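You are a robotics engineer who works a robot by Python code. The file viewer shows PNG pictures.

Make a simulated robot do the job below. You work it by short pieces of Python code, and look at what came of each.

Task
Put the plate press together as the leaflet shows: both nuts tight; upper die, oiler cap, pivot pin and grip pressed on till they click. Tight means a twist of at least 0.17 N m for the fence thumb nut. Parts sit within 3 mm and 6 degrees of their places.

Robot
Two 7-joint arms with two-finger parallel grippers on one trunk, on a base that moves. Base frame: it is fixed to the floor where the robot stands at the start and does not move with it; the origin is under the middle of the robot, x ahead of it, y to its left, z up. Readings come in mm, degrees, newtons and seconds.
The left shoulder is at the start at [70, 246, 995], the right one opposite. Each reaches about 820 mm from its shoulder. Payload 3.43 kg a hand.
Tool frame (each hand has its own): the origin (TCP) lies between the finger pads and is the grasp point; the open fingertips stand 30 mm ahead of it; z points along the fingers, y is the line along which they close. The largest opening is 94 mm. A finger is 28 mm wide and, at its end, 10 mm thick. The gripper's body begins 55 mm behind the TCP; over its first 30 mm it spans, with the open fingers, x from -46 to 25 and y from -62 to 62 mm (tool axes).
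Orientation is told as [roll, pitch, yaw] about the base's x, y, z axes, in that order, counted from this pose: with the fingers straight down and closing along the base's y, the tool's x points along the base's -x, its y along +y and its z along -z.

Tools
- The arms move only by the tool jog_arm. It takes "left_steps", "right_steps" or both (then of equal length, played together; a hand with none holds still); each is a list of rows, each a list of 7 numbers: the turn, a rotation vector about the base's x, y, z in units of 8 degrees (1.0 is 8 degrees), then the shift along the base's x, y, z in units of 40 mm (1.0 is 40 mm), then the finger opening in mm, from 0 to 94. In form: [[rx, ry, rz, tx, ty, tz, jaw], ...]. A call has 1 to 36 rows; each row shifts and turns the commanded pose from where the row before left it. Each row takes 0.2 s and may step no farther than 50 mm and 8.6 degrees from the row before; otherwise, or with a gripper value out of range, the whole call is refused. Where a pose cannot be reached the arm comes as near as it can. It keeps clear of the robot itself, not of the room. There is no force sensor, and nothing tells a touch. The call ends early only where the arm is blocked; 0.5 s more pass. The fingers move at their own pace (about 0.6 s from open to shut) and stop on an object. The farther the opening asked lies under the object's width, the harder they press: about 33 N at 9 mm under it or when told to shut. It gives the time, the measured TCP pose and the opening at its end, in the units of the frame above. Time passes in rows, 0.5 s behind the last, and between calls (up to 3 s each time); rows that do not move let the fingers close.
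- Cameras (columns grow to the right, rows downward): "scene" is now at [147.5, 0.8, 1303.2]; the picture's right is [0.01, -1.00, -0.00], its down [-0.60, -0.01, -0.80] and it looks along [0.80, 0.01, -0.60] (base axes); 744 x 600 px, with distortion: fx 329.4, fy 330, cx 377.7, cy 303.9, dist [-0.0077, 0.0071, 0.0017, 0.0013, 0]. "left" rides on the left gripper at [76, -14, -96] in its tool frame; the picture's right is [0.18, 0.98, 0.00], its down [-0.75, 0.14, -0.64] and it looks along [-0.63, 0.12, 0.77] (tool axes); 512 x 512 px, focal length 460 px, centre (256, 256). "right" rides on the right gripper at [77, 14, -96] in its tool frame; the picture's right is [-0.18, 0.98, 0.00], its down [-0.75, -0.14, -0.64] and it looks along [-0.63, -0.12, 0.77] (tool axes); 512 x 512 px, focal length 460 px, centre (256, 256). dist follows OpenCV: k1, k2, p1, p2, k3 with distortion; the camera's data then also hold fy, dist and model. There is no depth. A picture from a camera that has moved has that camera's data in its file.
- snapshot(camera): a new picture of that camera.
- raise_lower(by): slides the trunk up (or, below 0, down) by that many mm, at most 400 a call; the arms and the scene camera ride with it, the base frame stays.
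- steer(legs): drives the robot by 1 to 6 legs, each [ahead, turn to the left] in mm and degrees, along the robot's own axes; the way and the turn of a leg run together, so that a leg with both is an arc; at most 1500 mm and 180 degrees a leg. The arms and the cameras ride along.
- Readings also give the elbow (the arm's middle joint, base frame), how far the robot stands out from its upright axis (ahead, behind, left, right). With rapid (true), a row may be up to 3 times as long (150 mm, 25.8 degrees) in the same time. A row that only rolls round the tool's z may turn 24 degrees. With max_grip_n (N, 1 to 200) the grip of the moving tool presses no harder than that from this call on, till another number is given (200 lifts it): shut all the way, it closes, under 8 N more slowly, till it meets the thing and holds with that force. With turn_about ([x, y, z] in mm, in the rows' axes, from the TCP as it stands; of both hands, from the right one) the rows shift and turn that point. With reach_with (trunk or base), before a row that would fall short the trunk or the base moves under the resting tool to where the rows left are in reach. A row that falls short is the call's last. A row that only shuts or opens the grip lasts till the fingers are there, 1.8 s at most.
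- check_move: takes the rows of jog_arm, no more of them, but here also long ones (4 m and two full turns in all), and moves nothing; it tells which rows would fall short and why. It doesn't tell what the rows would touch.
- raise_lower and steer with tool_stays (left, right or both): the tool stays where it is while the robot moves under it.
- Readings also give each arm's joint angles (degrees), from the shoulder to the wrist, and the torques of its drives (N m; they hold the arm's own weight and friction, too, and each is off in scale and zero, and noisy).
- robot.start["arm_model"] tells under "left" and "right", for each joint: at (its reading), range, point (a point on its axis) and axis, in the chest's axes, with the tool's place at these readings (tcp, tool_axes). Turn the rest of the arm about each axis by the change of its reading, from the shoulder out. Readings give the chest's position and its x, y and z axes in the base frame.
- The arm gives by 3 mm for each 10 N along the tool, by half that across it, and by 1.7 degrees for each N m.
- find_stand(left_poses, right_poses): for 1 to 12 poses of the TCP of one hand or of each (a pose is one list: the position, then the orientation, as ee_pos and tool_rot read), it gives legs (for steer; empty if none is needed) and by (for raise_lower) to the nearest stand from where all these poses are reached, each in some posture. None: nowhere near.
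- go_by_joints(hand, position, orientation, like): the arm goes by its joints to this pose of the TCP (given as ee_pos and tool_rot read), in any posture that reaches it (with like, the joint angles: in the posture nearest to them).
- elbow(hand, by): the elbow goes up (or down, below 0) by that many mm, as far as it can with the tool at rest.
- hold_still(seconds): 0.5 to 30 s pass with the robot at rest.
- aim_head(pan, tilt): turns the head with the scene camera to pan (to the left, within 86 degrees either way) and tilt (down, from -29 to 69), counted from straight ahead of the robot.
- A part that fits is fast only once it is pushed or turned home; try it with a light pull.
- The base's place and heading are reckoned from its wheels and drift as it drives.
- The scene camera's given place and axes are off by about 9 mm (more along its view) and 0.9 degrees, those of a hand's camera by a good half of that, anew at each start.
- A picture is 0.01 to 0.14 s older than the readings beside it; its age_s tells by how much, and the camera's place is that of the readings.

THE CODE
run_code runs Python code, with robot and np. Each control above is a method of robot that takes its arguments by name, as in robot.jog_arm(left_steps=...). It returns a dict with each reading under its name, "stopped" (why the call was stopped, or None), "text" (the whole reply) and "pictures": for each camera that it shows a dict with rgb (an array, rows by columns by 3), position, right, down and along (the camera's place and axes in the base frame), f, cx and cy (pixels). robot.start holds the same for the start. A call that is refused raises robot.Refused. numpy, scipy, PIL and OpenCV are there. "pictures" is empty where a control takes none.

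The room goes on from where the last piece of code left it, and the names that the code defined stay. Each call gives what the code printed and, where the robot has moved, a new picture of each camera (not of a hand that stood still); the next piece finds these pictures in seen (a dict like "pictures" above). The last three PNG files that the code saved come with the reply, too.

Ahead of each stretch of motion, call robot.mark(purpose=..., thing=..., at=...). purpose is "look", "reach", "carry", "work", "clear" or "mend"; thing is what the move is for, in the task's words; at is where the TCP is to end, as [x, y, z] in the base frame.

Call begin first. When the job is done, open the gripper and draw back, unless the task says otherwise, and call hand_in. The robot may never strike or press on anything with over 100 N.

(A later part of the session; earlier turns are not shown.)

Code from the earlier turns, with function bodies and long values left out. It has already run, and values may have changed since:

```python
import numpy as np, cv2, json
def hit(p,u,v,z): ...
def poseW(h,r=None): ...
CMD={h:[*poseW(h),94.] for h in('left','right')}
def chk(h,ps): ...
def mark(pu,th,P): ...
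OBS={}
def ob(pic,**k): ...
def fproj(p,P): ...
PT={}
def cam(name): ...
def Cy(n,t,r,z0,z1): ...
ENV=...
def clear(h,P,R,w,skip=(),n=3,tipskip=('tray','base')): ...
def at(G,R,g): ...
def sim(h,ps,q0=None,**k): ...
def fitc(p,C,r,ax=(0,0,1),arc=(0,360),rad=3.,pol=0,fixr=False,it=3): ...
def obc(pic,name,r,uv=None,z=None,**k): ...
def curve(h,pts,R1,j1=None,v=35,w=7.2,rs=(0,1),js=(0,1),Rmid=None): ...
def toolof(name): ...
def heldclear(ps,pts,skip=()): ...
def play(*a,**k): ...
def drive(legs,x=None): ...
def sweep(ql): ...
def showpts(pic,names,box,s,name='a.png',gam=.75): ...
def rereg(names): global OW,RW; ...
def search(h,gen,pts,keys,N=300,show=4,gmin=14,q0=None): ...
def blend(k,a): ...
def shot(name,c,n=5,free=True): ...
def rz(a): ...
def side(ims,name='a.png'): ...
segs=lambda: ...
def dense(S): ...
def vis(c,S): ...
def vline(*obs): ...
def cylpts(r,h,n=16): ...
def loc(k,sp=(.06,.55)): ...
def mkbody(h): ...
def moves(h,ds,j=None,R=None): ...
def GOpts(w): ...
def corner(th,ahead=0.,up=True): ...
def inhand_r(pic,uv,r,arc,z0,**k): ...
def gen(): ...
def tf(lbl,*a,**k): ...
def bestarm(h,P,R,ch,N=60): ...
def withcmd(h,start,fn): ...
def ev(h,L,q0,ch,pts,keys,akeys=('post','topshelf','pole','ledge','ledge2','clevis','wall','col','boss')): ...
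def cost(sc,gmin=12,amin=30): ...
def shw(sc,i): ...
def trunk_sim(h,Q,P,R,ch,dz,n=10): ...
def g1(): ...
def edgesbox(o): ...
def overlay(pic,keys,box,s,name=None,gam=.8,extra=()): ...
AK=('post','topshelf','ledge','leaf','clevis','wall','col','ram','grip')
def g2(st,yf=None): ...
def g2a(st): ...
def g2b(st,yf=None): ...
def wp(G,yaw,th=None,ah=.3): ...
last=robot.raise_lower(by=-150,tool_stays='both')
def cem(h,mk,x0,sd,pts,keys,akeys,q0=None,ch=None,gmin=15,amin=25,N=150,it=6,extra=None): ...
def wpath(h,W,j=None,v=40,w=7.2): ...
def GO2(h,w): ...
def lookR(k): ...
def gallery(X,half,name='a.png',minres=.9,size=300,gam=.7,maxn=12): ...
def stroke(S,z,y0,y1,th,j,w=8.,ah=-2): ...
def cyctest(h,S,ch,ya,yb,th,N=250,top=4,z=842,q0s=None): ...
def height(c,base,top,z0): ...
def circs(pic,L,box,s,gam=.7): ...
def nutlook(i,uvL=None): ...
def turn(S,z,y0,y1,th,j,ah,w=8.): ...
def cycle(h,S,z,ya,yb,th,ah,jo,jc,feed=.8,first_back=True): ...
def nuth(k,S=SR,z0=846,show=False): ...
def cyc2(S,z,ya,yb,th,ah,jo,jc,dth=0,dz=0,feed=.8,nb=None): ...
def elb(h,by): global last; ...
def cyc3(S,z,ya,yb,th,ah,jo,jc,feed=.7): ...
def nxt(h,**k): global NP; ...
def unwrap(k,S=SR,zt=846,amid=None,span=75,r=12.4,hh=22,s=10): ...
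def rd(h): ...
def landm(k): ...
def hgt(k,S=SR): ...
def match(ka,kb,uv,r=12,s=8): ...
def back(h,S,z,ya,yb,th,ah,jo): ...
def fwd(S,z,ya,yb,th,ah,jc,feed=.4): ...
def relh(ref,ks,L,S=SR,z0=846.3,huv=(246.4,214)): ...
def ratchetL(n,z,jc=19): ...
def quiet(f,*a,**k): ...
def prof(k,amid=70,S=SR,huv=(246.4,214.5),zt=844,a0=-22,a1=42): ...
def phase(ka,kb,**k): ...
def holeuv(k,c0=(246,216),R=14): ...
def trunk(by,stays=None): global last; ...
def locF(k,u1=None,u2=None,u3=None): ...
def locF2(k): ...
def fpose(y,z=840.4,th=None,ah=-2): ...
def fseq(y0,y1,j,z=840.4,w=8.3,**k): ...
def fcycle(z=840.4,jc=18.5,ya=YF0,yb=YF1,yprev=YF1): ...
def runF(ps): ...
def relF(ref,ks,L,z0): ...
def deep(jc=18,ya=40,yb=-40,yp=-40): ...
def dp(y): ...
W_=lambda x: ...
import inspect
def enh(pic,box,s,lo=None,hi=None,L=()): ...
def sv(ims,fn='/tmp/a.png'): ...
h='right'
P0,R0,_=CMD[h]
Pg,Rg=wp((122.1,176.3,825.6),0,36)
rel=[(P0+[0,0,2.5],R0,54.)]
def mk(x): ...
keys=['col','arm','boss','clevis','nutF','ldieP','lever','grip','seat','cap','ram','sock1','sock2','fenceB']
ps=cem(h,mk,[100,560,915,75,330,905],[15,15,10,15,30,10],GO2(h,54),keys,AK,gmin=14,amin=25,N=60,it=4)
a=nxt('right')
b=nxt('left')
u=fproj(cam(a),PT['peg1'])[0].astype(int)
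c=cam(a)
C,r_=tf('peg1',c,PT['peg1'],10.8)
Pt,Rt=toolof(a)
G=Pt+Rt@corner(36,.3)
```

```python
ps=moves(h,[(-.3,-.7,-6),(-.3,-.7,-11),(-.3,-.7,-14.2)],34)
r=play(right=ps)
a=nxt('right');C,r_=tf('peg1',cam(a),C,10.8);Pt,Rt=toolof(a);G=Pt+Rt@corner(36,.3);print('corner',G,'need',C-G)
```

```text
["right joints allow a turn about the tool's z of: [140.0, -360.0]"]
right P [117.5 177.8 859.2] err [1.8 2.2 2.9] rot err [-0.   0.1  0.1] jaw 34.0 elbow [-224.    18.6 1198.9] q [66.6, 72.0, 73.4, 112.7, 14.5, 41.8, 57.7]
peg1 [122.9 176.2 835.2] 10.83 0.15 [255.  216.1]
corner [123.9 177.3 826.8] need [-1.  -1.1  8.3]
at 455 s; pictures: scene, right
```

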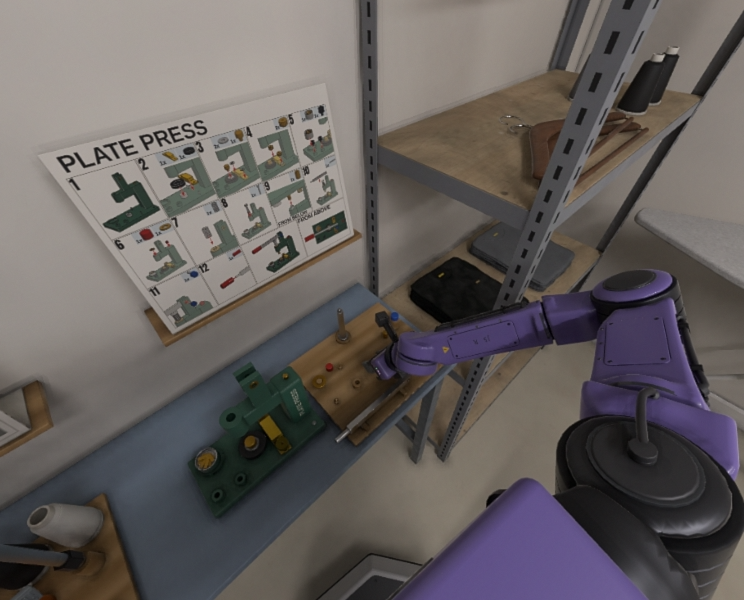

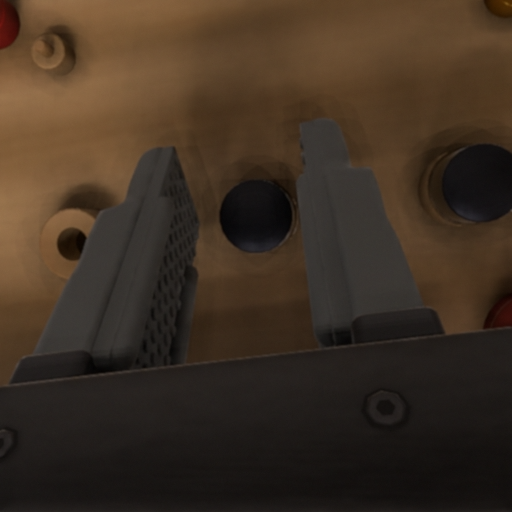

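```python
ps=moves(h,[(-.7,-1.3,-1)],27)+moves(h,[(-.7,-1.3,-1)]*3,13)
r=play(right=ps)
a=nxt('right');C,r_=tf('peg1',cam(a),C,10.8);Pt,Rt=toolof(a);hp=Rt.T@(C-Pt);print('in hand',hp)
```

```text
["right joints allow a turn about the tool's z of: [140.0, -360.0]"]
right P [115.2 177.2 857.7] err [0.2 2.9 2.4] rot err [ 0.1 -0.2  0.1] jaw 20.4 elbow [-223.6   18.2 1202.9] q [66.3, 72.4, 73.4, 112.7, 14.2, 41.1, 58.1]
peg1 [121.8 176.1 835.2] 11.27 0.15 [251.2 215. ]
in hand [-9.   0.  21.9]
at 456 s; pictures: scene, right
```

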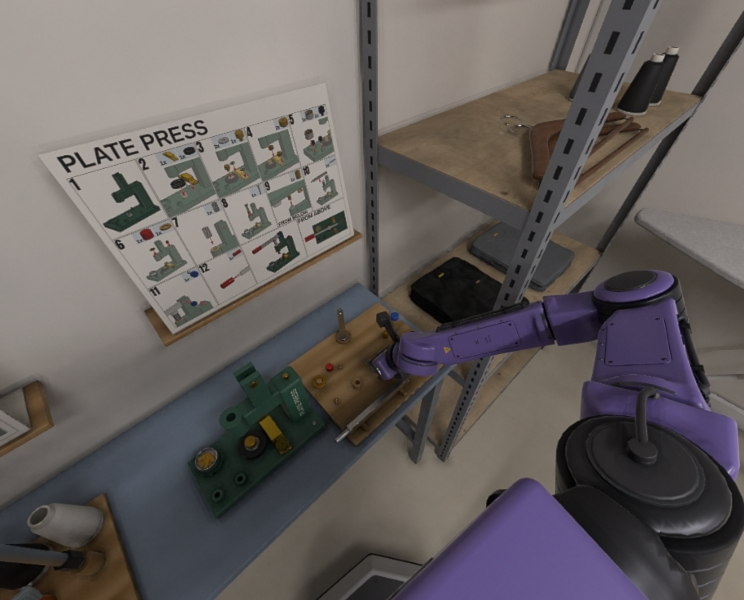

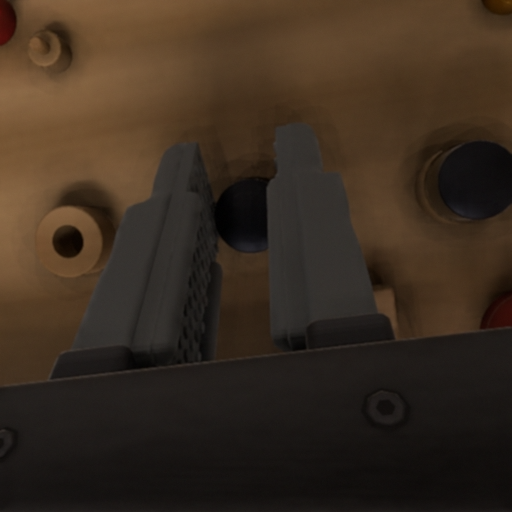

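```python
P0,R0,_=CMD[h];dn=R0.T@np.array([0,0,-1.]);hpb=hp+dn*23.5
Pt1=at(PT['sock1']+[0,0,5],R0,hpb)-[.3,.6,1.5]
ps=moves(h,[(0,0,6),(0,0,16)])
ps+=withcmd(h,ps[-1],lambda:curve(h,[P0+[-6,12,42],(92,300,912),(88,450,915),Pt1+[-10,-22,20],Pt1+[0,0,5],Pt1],R0))
pegpts=np.array([hp+dn*d+R0.T@np.array([x,y,0]) for d,rr in((0,11),(12,11),(24,5)) for x,y in((rr,0),(-rr,0),(0,rr),(0,-rr))])
sim(h,ps,skip=('peg1',));heldclear(ps[2:],pegpts,('peg1',));chk(h,ps);print(len(ps))
```

```text
arm [(68, 'post', 7), (69, 'topshelf', 7), (95, 'clevis', 14)] grip [(17.7, 'sock1*', 14), (18.7, 'grip', 0), (23.4, 'col*', 7), (24.3, 'sock2*', 14)] arms 134 jmargin 15 end q [64, 13, 76, 103, -4, 94, 67]
 held [(3.2, 'sock1', 12), (15.5, 'base', 12), (26.1, 'nutF', 8), (28.6, 'sock2', 12)]
every row is in reach
15
at 456 s; pictures: scene
```

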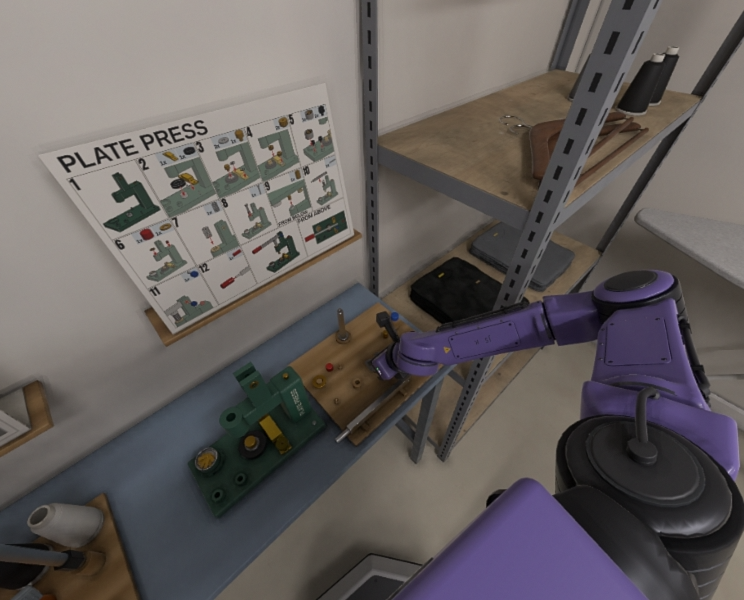

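```python
mark('carry','peg',Pt1+[0,0,-16])
r=play(right=ps)
a=nxt('right');b=nxt('left');print(a,b)
Pt,Rt=toolof(a);print('top',Pt+Rt@hp,'tip',Pt+Rt@hpb)
u=fproj(cam(b),PT['sock1'])[0].astype(int)
sv([enh(a,[100,140,330,310],3,L=[(PT['sock1'],10.2),(PT['sock2'],10.2),(PT['sock2'],5.1),(Pt+Rt@hp,10.8)]),enh(b,[u[0]-45,u[1]-50,u[0]+45,u[1]+40],8,5,130,L=[(PT['sock1'],5.1),(PT['sock2'],5.1)])])
```

```text
["right joints allow a turn about the tool's z of: [160.0, -210.0]"]
right P [113.8 547.  885.5] err [0.6 1.8 1.9] rot err [0.2 0.  0.2] jaw 20.4 elbow [ -34.5  224.1 1128.4] q [65.0, 12.6, 75.6, 102.7, -3.9, 94.0, 67.5]
R157 L158
top [119.2 545.8 861.9] tip [119.2 545.8 838.4]
at 459 s; pictures: scene, right, a.png
```

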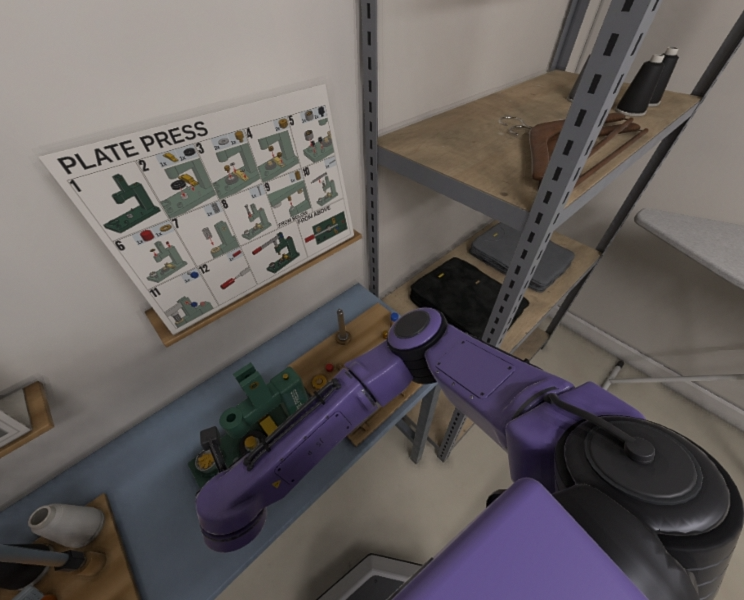

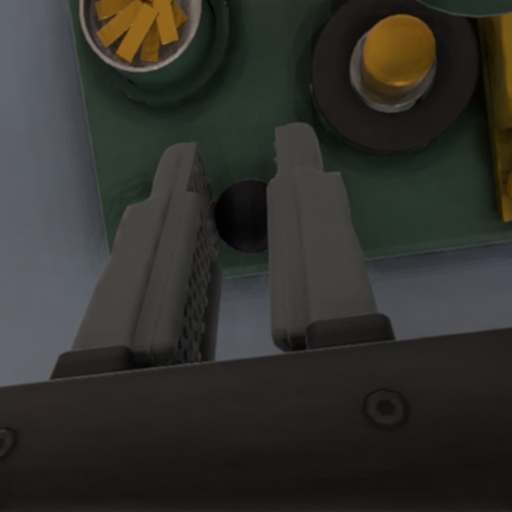

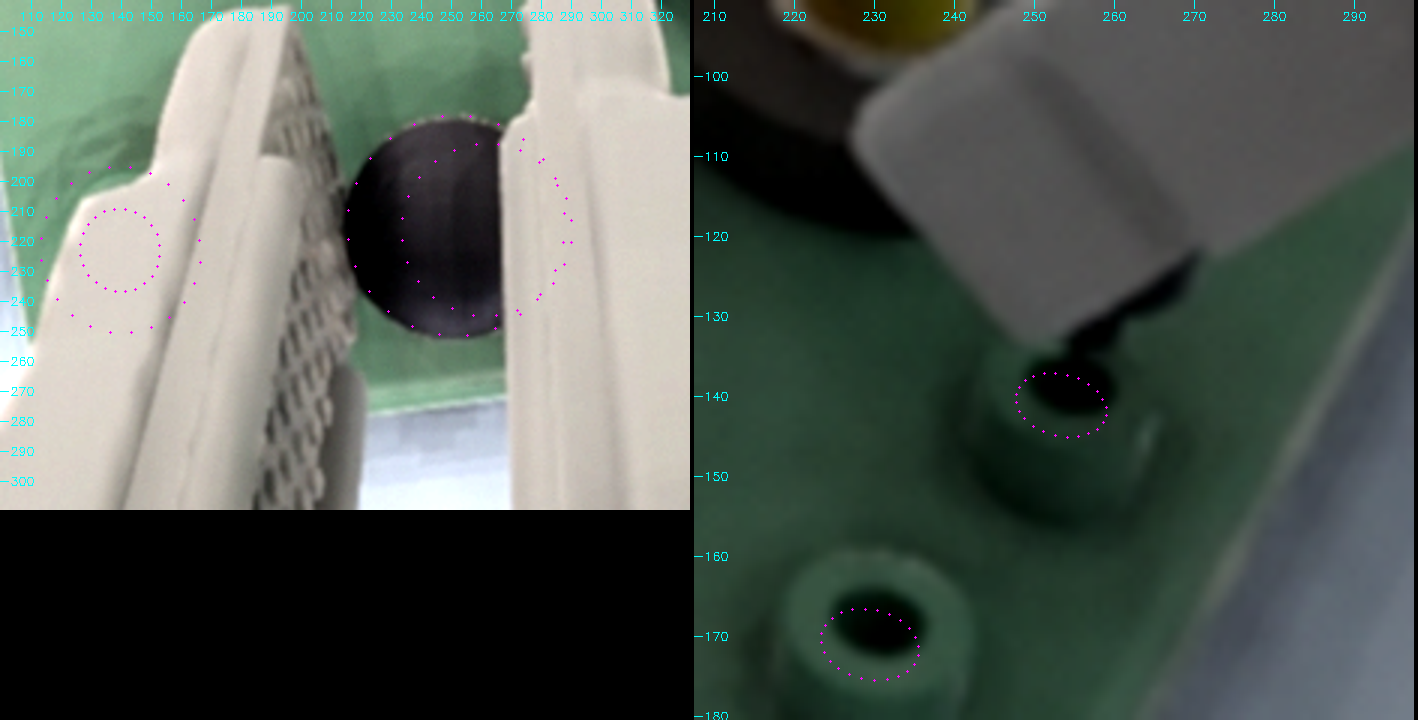

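```python
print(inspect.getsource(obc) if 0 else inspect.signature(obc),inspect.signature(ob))
c=cam(a)
tf('ldie',c,PT['ldieP'],11,arc=(0,360));tf('ring',c,PT['ringPc'],28);tf('cup',c,np.array([193.5,575.6,845.3]),21.1)
print({n:list(OBS[n].keys()) for n in ['ldieP','ringPc','anvilc','sock1','sock2','cupring']})
sv([enh(a,[290,0,500,170],4,L=[(PT['ldieP'],11),(PT['ringPc'],28),(PT['anvilc'],14)]),enh(a,[60,0,250,130],3.5,L=[(PT['cupring'],26.8),((193.5,575.6,845.3),21.1)])])
```

```text
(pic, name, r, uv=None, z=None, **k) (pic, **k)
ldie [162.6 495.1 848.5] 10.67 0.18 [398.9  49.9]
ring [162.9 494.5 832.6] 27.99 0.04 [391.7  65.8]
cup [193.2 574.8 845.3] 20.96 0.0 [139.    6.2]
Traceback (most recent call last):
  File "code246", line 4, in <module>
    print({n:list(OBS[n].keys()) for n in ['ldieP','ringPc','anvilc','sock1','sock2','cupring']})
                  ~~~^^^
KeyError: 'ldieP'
at 459 s; pictures: none, as the robot has not moved
```

```python
ps=moves(h,[(-.2,-.6,-2.5),(-.2,-.6,-4.5),(-.2,-.6,-6.5),(-.2,-.6,-9)])
r=play(right=ps)
P,R=poseW(h);print('tip',P+R@hpb)
b=nxt('left');sv([enh(b,[u[0]-45,u[1]-50,u[0]+45,u[1]+40],8,5,130)])
```

```text
["right joints allow a turn about the tool's z of: [160.0, -210.0]"]
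right P [113.3 544.9 876.8] err [0.3 0.3 2.2] rot err [0.2 0.  0.2] jaw 20.4 elbow [ -40.9  224.5 1121.9] q [64.0, 12.7, 75.1, 101.8, -4.5, 92.8, 68.1]
tip [118.9 545.  830.3]
at 460 s; pictures: scene, right, a.png
```

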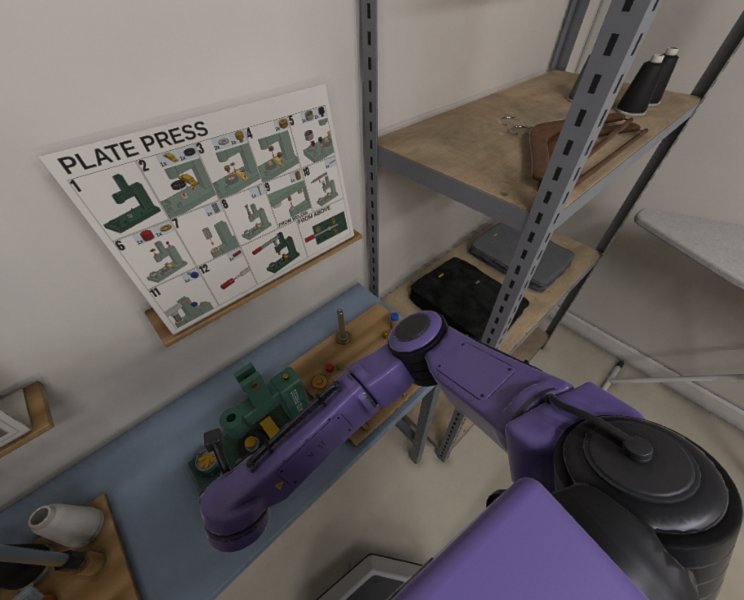

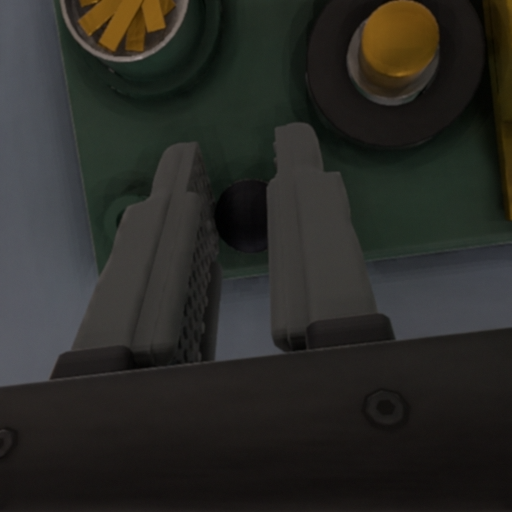

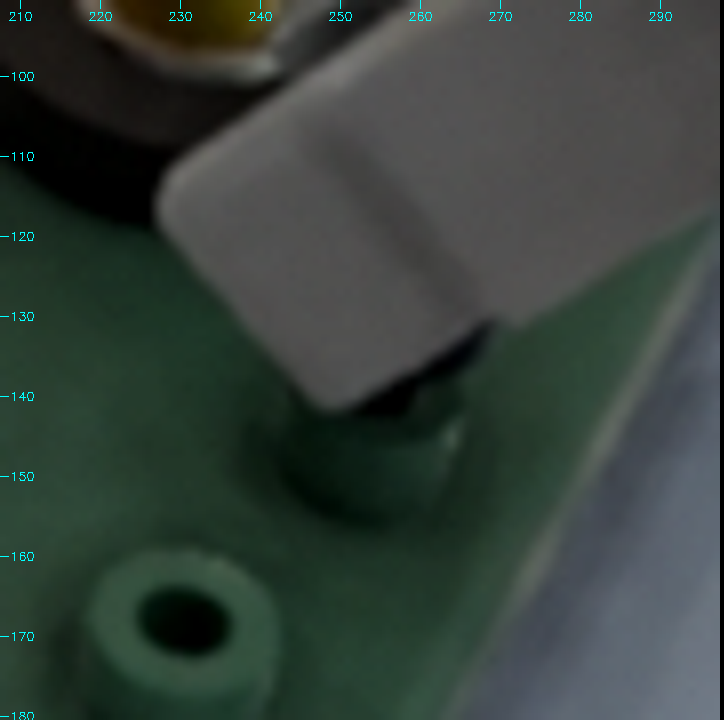

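```python
ps=moves(h,[(0,0,-4),(0,0,-7),(0,0,-9.3)])
r=play(right=ps)
P,R=poseW(h);print('top',P+R@hp)
b=nxt('left');sv([enh(b,[u[0]-45,u[1]-50,u[0]+45,u[1]+40],8,5,130)])
```

```text
["right joints allow a turn about the tool's z of: [160.0, -200.0]"]
right P [114.2 545.1 867.8] err [1.2 0.6 2.5] rot err [0.2 0.  0.3] jaw 20.4 elbow [ -41.3  226.5 1120.9] q [63.0, 12.2, 74.6, 100.4, -5.0, 91.6, 68.7]
top [119.8 545.2 844.8]
at 461 s; pictures: scene, right, a.png
```

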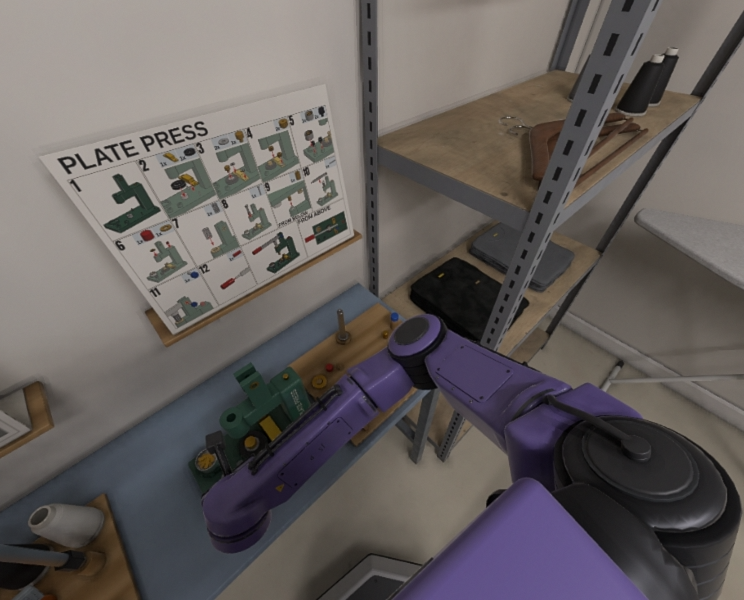

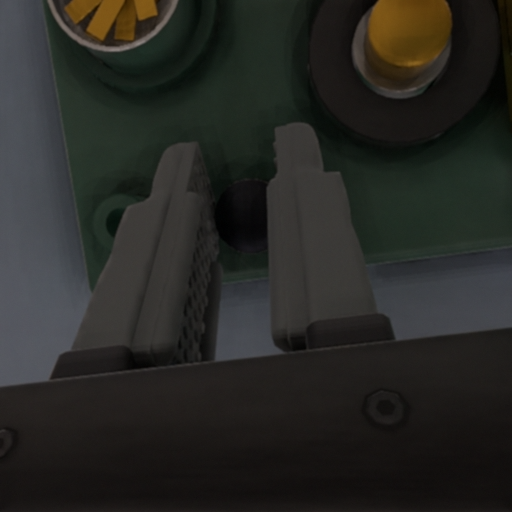

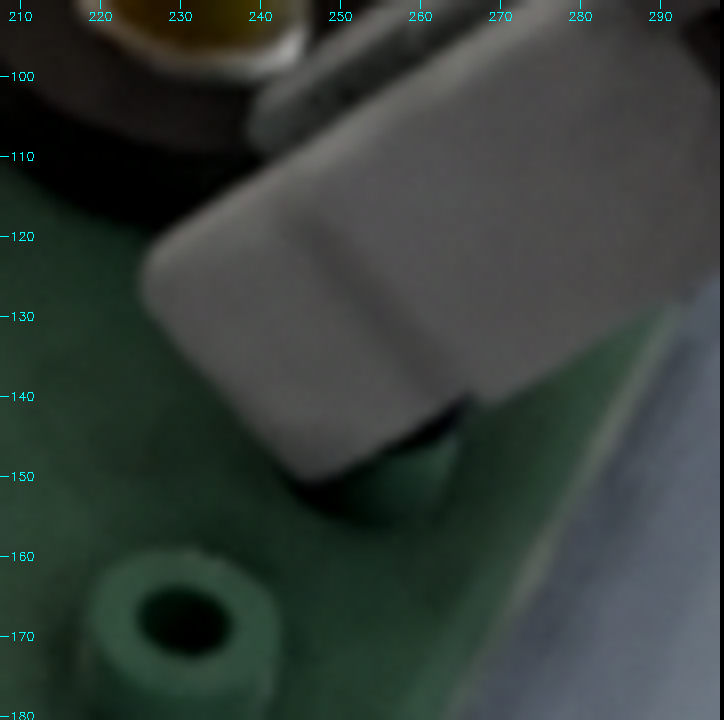

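```python
P0,R0,_=CMD[h]
ENV['peg1']=Cy(119.1,545.7,11,821,846)
Pg,Rg=wp((122.0,112.3,825.2),0,20,5)
rel=[(P0+[0,0,-1.5],R0,13.),(P0+[0,0,1],R0,33.)]
def mk(x):
    return withcmd(h,rel[-1],lambda:curve(h,[P0+[-4,0,24],(x[0],x[1],x[2]),(x[3],x[4],x[5]),Pg+[2,10,36],Pg+[0,0,13]],Rg,34,js=(.3,.8),rs=(.2,.9)))
keys=['col','arm','boss','clevis','nutF','ldieP','lever','grip','seat','cap','ram','sock2','fenceB','spring']
ps=cem(h,mk,[95,500,915,95,280,915],[10,15,10,15,30,10],GO2(h,34),keys,AK,gmin=14,amin=30,N=60,it=4)
q1=sim(h,rel+ps+[(Pg,Rg,32)],skip=('peg1','peg2','sock1'))
print(len(ps));chk(h,rel+ps+[(Pg,Rg,32)])
```

```text
17.3 [99.1, 493.7, 889.1, 101.1, 244.4, 910.3] {'err': 0, 'mg': 20, 'step': 7, 'arm': 50, 'grip': 13, 'n': 15, 'body': 0, 'q': [72, 73, 76, 102, 52, 51, 19]}
 arm [(48, 'post', 17), (53, 'topshelf', 15), (96, 'clevis', 0)] grip [(7.4, 'sock2*', 1), (8.7, 'grip*', 17), (13.7, 'ringP*', 1), (14.1, 'spring*', 16)] arms 140 jmargin 20 end q [71, 71, 76, 100, 52, 49, 20]
15
every row is in reach
at 461 s; pictures: scene
```

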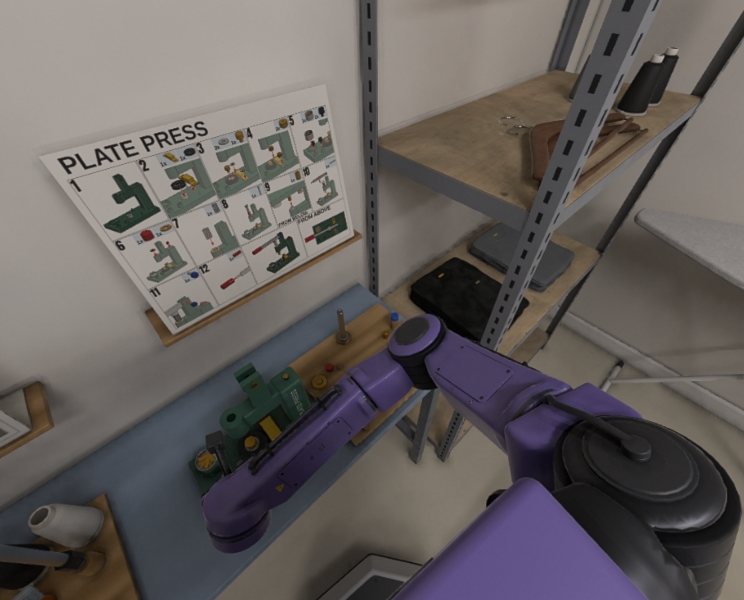

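```python
r=play(right=rel[:1])
mark('clear','peg',P0+[-4,0,24]);r=play(right=rel[1:])
mark('reach','peg',Pg)
r=play(right=ps)
a=nxt('right');b=nxt('left');print(a,b)
c=cam(a);C,r_=tf('peg2',c,PT['peg2'],10.8)
Pt,Rt=toolof(a);G=Pt+Rt@corner(20,5);print('corner',G,'need',C-G)
u2=fproj(cam(a),C)[0].astype(int)
sv([enh(a,[u2[0]-70,u2[1]-70,u2[0]+70,u2[1]+70],5,L=[(C,10.8)]),enh(b,[u[0]-45,u[1]-50,u[0]+45,u[1]+40],8,5,130)])
```

```text
["right joints allow a turn about the tool's z of: [160.0, -200.0]"]
right P [114.1 545.1 867.6] err [1.1 0.5 3.8] rot err [ 0.2 -0.1  0.3] jaw 20.4 elbow [ -41.3  226.5 1120.9] q [62.9, 12.3, 74.6, 100.3, -5.2, 91.5, 68.8]
["right joints allow a turn about the tool's z of: [160.0, -200.0]"]
right P [113.4 545.  866.4] err [0.5 0.5 0.1] rot err [ 0.2 -0.1  0.3] jaw 32.6 elbow [ -41.3  226.5 1120.9] q [63.1, 12.3, 74.6, 100.5, -5.1, 91.6, 68.8]
["right joints allow a turn about the tool's z of: [160.0, -360.0]"]
right P [120.2 114.  873.8] err [0.1 1.7 3.4] rot err [0.  0.  0.3] jaw 33.6 elbow [-222.8   16.5 1213.8] q [74.1, 72.8, 74.9, 102.4, 52.7, 51.3, 17.9]
R161 L162
peg2 [120.7 112.2 835.2] 10.89 0.15 [255.1 199.1]
corner [122.1 112.6 841. ] need [-1.4 -0.4 -5.8]
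at 466 s; pictures: scene, right, a.png
```

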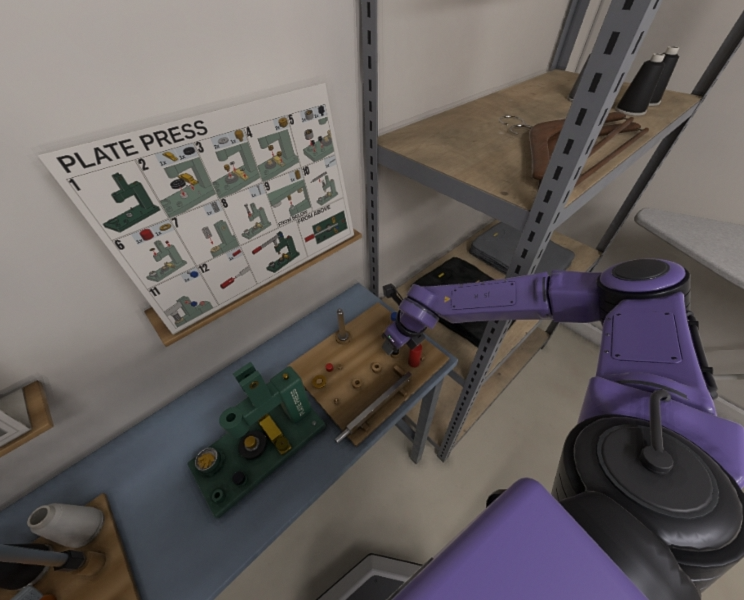

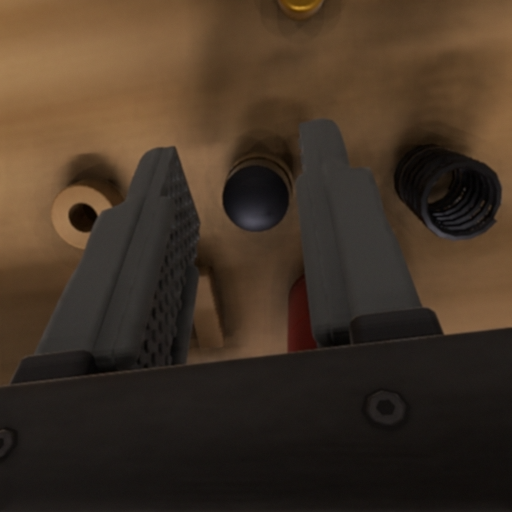

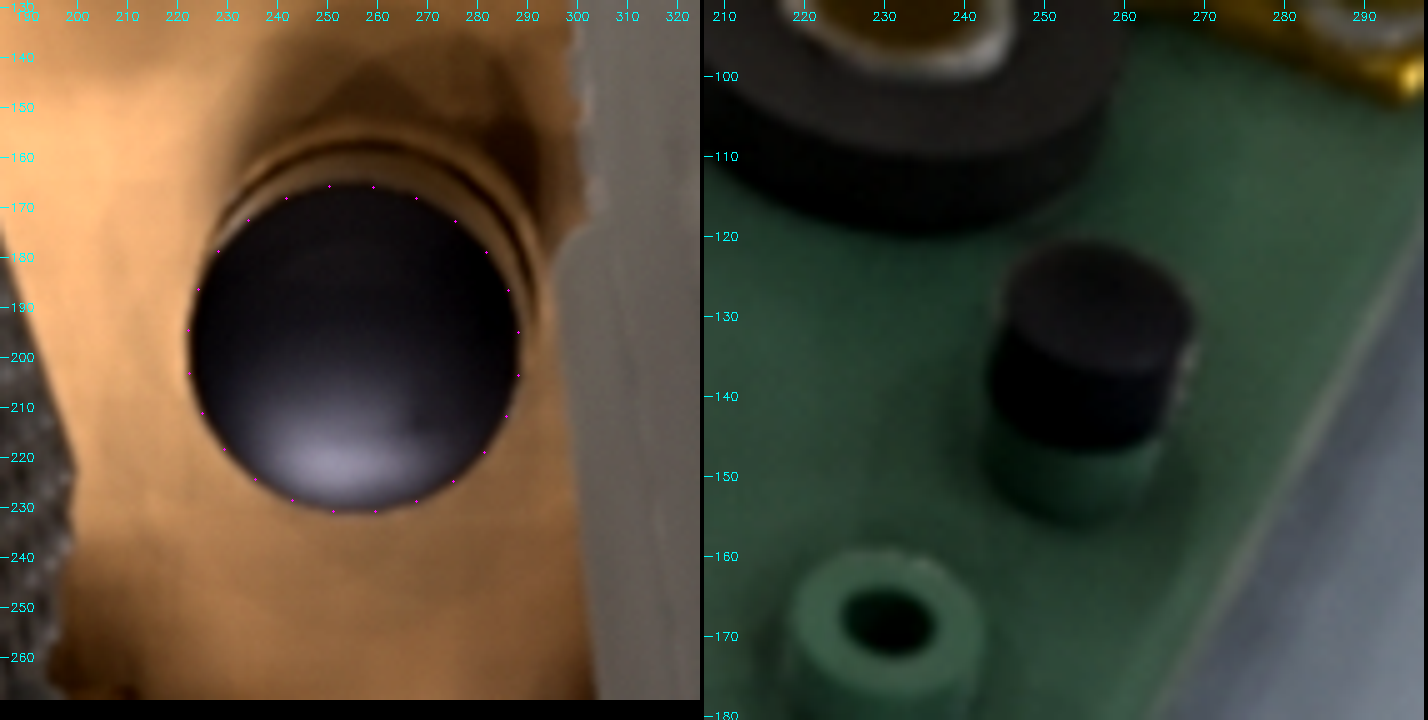

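```python
ps=moves(h,[(-.6,-.5,-6),(-.6,-.5,-11),(-.6,-.5,-14.8)],32)
r=play(right=ps)
a=nxt('right');C,r_=tf('peg2',cam(a),C,10.8);Pt,Rt=toolof(a);G=Pt+Rt@corner(20,5);print('corner',G,'need',C-G)
if abs((C-G)[1])<1.2 and G[2]<827:
    r=play(right=moves(h,[(0,0,0)]*3,13))
    a=nxt('right');C,r_=tf('peg2',cam(a),C,10.8);Pt,Rt=toolof(a);hp=Rt.T@(C-Pt);print('in hand',hp)
```

```text
["right joints allow a turn about the tool's z of: [160.0, -200.0]"]
right P [119.8 113.3 856.8] err [0.3 1.5 1.2] rot err [0.  0.  0.3] jaw 32.1 elbow [-212.9   17.8 1211.1] q [72.7, 71.5, 74.2, 100.7, 52.3, 49.0, 19.4]
peg2 [121.3 111.8 835.2] 10.76 0.17 [250.2 207.9]
corner [121.4 112.2 824.2] need [-0.  -0.4 10.9]
["right joints allow a turn about the tool's z of: [160.0, -200.0]"]
right P [119.7 112.8 856.8] err [0.1 1.  1.2] rot err [-0.1 -0.   0.3] jaw 20.4 elbow [-212.9   17.8 1211.1] q [72.7, 71.5, 74.2, 100.7, 52.3, 49.0, 19.4]
peg2 [121.2 112.  835.2] 10.85 0.05 [248.2 208.4]
in hand [-5.7 -0.2 20.6]
at 468 s; pictures: scene, right
```

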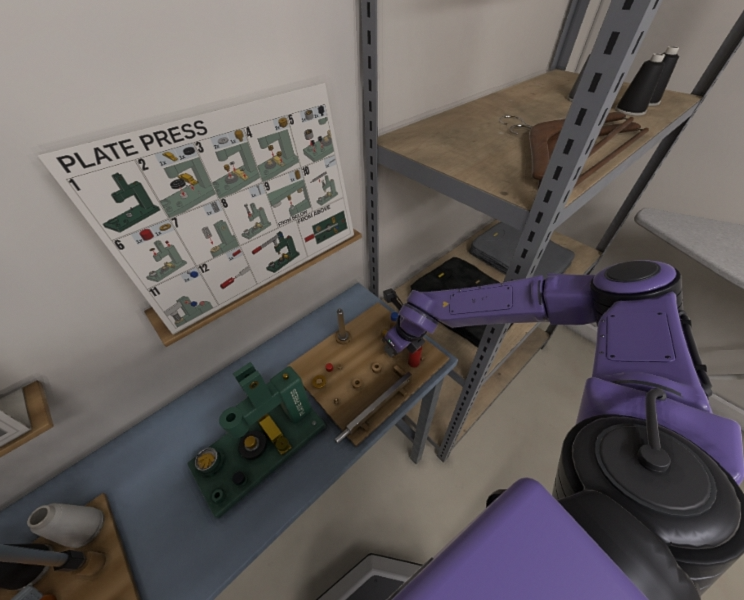

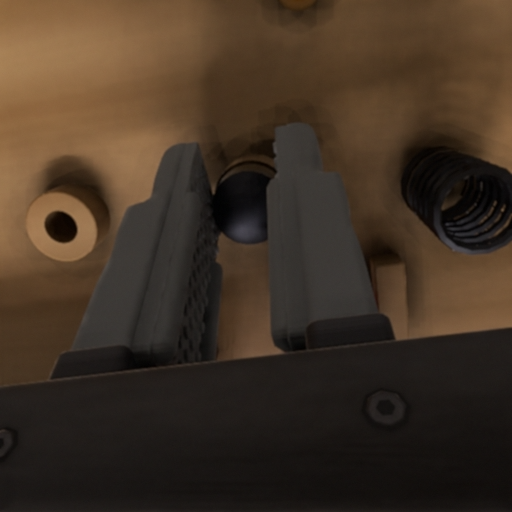

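```python
P0,R0,_=CMD[h];dn=R0.T@np.array([0,0,-1.]);hpb=hp+dn*23.5
Pt1=at(PT['sock2']+[0,0,4.5],R0,hpb)-[.5,1.5,1.9]
up=moves(h,[(0,0,6),(0,0,16)])
pegpts=np.array([hp+dn*d+R0.T@np.array([x,y,0]) for d,rr in((0,11),(12,11),(24,5)) for x,y in((rr,0),(-rr,0),(0,rr),(0,-rr))])
def mk(x): return withcmd(h,up[-1],lambda:curve(h,[P0+[2,10,42],(x[0],x[1],x[2]),(x[3],x[4],x[5]),Pt1+[-8,-16,24],Pt1+[0,0,5],Pt1],R0))
keys=['col','arm','boss','clevis','nutF','ldieP','lever','grip','seat','cap','ram','peg1','fenceB','cupP']
ps=up+cem(h,mk,[85,330,915,80,500,915],[10,25,10,10,20,10],np.vstack([GO2(h,21),pegpts]),keys,AK,gmin=16,amin=30,N=60,it=4)
sim(h,ps+[(Pt1+[0,0,-16],R0,31)],skip=('peg2','sock2'));heldclear(ps[2:],pegpts,('peg2',));chk(h,ps);print(len(ps))
```

```text
35.3 [78.5, 341.4, 904.1, 83.2, 480.7, 904.3] {'err': 0, 'mg': 20, 'step': 7, 'arm': 53, 'grip': 6, 'n': 16, 'body': 0, 'q': [69, 3, 78, 89, 22, 90, 61]}
 arm [(48, 'post', 0), (52, 'topshelf', 0), (59, 'clevis', 18)] grip [(2.8, 'peg1*', 18), (5.5, 'sock1*', 18), (7.2, 'clevis', 12), (9.3, 'grip*', 0)] arms 95 jmargin 20 end q [67, 2, 77, 87, 21, 88, 61]
 held [(2.3, 'sock2', 15), (14.1, 'peg1', 12), (14.6, 'base', 15), (24.9, 'nutF', 9)]
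every row is in reach
18
at 468 s; pictures: scene
```

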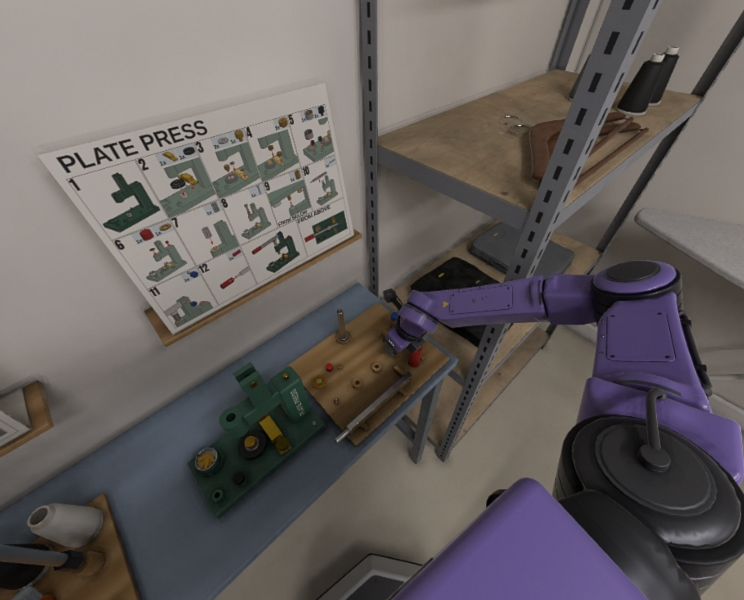

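```python
ps=up+withcmd(h,up[-1],lambda:curve(h,[P0+[2,12,42],(74,320,906),(66,470,906),Pt1+[-18,-22,24],Pt1+[0,0,5],Pt1],R0))
sim(h,ps,skip=('peg2','sock2'));heldclear(ps[2:],pegpts,('peg2',));chk(h,ps)
```

```text
arm [(48, 'post', 0), (52, 'topshelf', 0), (61, 'clevis', 18)] grip [(9.3, 'grip*', 0), (14.1, 'peg1*', 18), (20.6, 'sock1*', 18), (21.9, 'clevis', 12)] arms 94 jmargin 18 end q [69, 3, 78, 89, 21, 90, 60]
 held [(2.3, 'sock2', 16), (14.6, 'base', 16), (17.7, 'peg1', 13), (23.2, 'lever', 7)]
every row is in reach
at 468 s; pictures: scene
```

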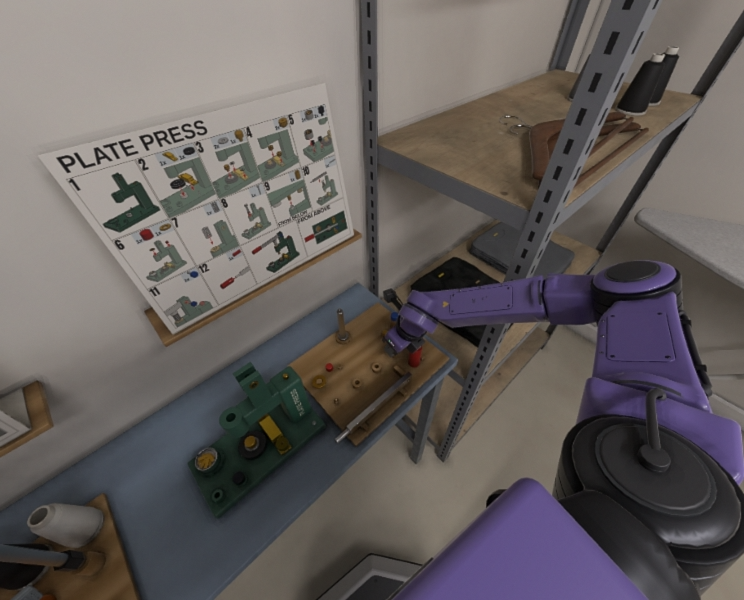

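```python
mark('carry','peg',Pt1+[0,0,-16])
r=play(right=ps)
a=nxt('right');b=nxt('left');print(a,b)
Pt,Rt=toolof(a);print('top',Pt+Rt@hp,'tip',Pt+Rt@hpb)
c=cam(a);tf('ldie',c,PT['ldieP'],10.7);tf('ring',c,PT['ringPc'],28);tf('cup',c,np.array([193.5,575.6,845.3]),21.1);tf('peg1',c,np.array([119.1,545.7,845.3]),10.8)
u=fproj(cam(b),PT['sock2'])[0].astype(int)
sv([enh(a,[190,140,420,310],3,L=[(PT['sock2'],10.2),((119.1,545.7,845.3),10.8),(Pt+Rt@hp,10.8)]),enh(b,[u[0]-45,u[1]-50,u[0]+45,u[1]+40],8,5,130)])
```

```text
["right joints allow a turn about the tool's z of: [160.0, -260.0]"]
right P [120.9 592.5 882.1] err [-0.2  3.3  1.1] rot err [-0.   0.1  0.3] jaw 20.4 elbow [ -18.2  272.  1141.9] q [67.6, 2.5, 79.1, 87.9, 20.7, 90.3, 58.9]
R165 L166
top [123.  590.7 860.6] tip [123.  590.7 837.1]
ldie [162.8 495.6 848.5] 10.7 0.0 [584.3  -4.6]
ring [162.7 496.5 832.6] 27.49 0.0 [548.6   6.7]
cup [194.4 575.1 845.3] 21.24 0.0 [263.9 -74. ]
peg1 [119.4 545.3 845.3] 10.71 0.16 [397.9 186. ]
at 472 s; pictures: scene, right, a.png
```

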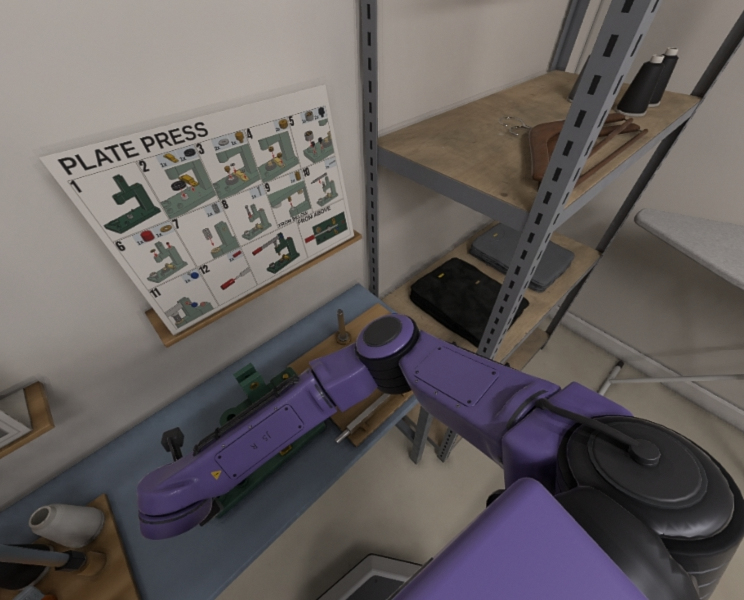

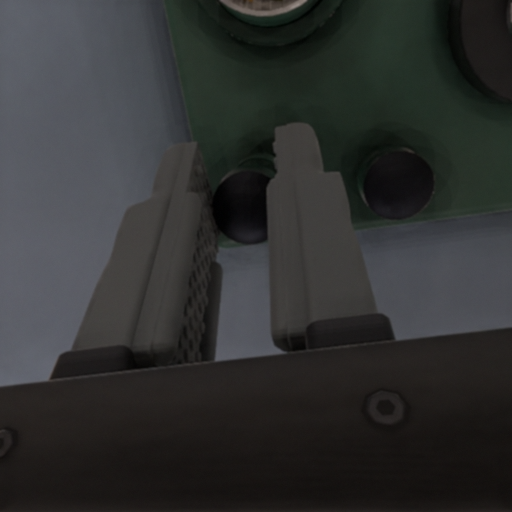

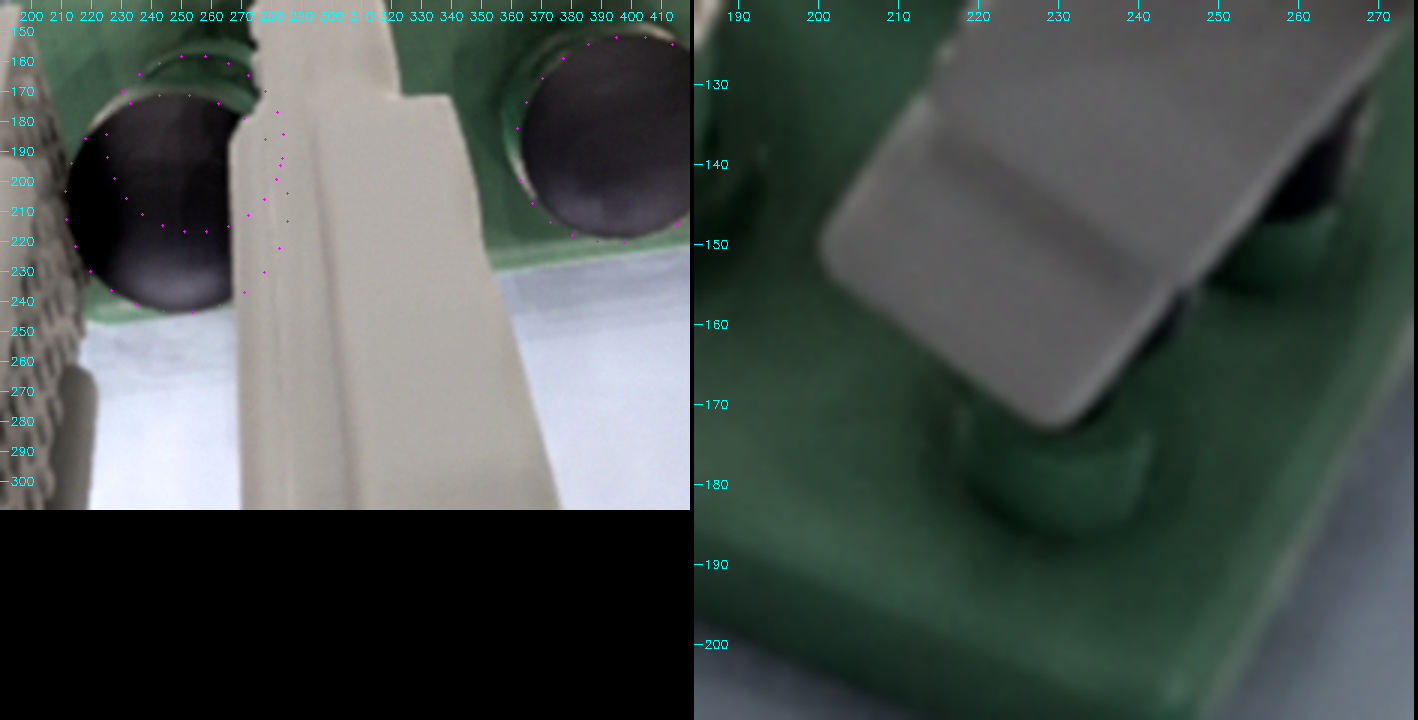

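```python
tgt=poseW(h)[0]+[.6,-.2,0]
r=play(right=moves(h,[(.2,.8,-1.5),(.2,1.2,-3)]))
P,R=poseW(h);print('off',P-tgt)
```

```text
["right joints allow a turn about the tool's z of: [160.0, -260.0]"]
right P [122.5 592.1 879.8] err [1.3 1.7 1.8] rot err [0.  0.  0.3] jaw 20.4 elbow [ -20.3  275.2 1138.5] q [67.4, 2.3, 79.0, 87.4, 20.6, 89.9, 58.9]
off [ 1.  -0.2 -2.3]
at 473 s; pictures: scene
```

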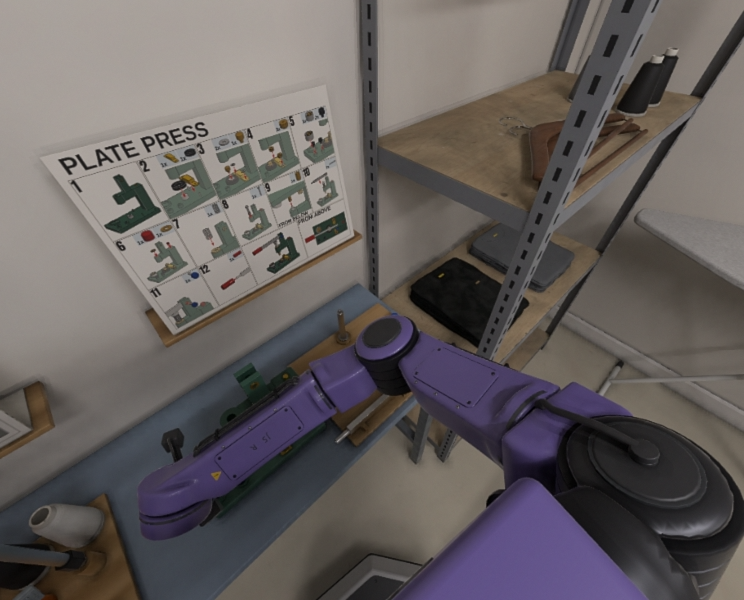

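```python
a=nxt('right');Pt,Rt=toolof(a);C1,_=tf('peg1',cam(a),np.array([119.1,545.7,845.3]),10.8)
d=(Pt+Rt@hpb)-(C1-[119.1,545.7,845.3])-PT['sock2'];print('tip off',d)
dd=np.clip(-d[:2]*.7,-1,1)
r=play(right=moves(h,[(*dd,-1.5),(*dd,-3.5),(*dd,-6)]))
P,R=poseW(h);print('off',P-tgt)
```

```text
peg1 [119.5 544.6 845.3] 10.69 0.15 [403.5 188.5]
tip off [-0.2  1.4  0.7]
["right joints allow a turn about the tool's z of: [150.0, -260.0]"]
right P [121.5 589.9 873.7] err [0.1 0.5 1.7] rot err [-0.1  0.1  0.3] jaw 20.4 elbow [ -23.1  274.5 1138.1] q [66.8, 2.3, 78.7, 86.7, 20.4, 89.3, 59.0]
off [ 0.  -2.4 -8.4]
at 474 s; pictures: scene, right
```

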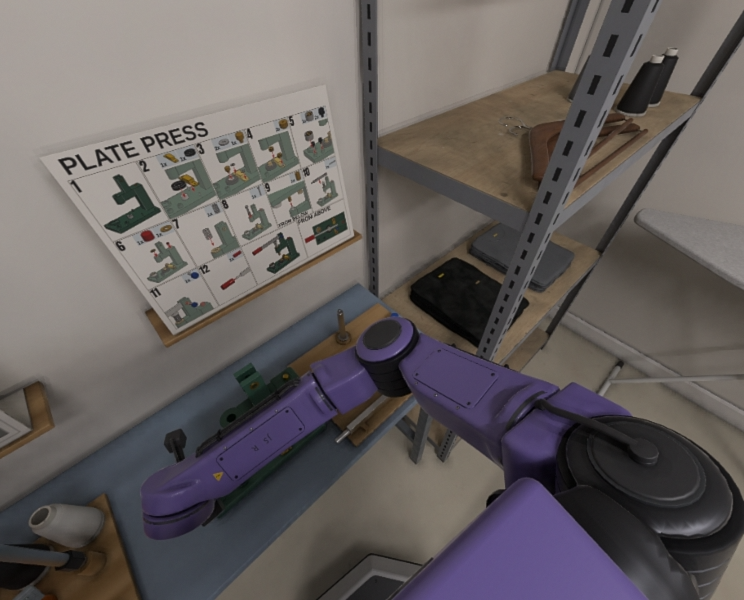

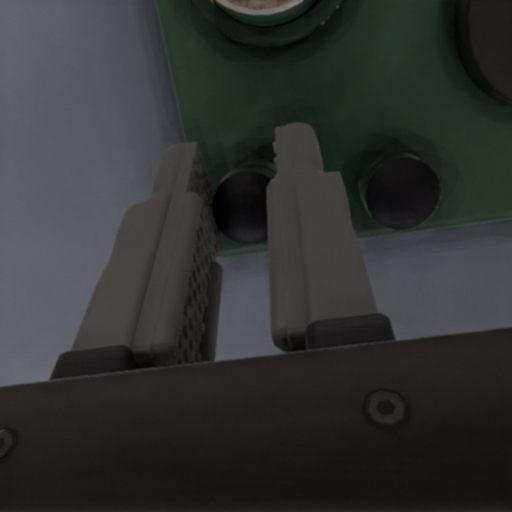

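```python
r=play(right=moves(h,[(0,.2,-3.5),(0,.2,-6.5),(0,.2,-8.8)]))
P,R=poseW(h);print('top',P+R@hp)
ENV['peg2']=Cy(123.3,590.9,11,821,846)
gallery(np.array([204.1,261.5,819.]),22,'/tmp/a.png',maxn=12)
gallery(np.array([162.8,379.7,968.]),22,'/tmp/b.png',maxn=8)
```

```text
["right joints allow a turn about the tool's z of: [150.0, -260.0]"]
right P [122.1 589.9 865.7] err [0.7 0.3 2.5] rot err [-0.1 -0.   0.3] jaw 20.4 elbow [ -25.7  276.3 1134.8] q [66.0, 2.1, 78.4, 85.8, 20.0, 88.4, 59.3]
top [123.8 590.1 844.4]
at 475 s; pictures: scene, right, a.png, b.png
```

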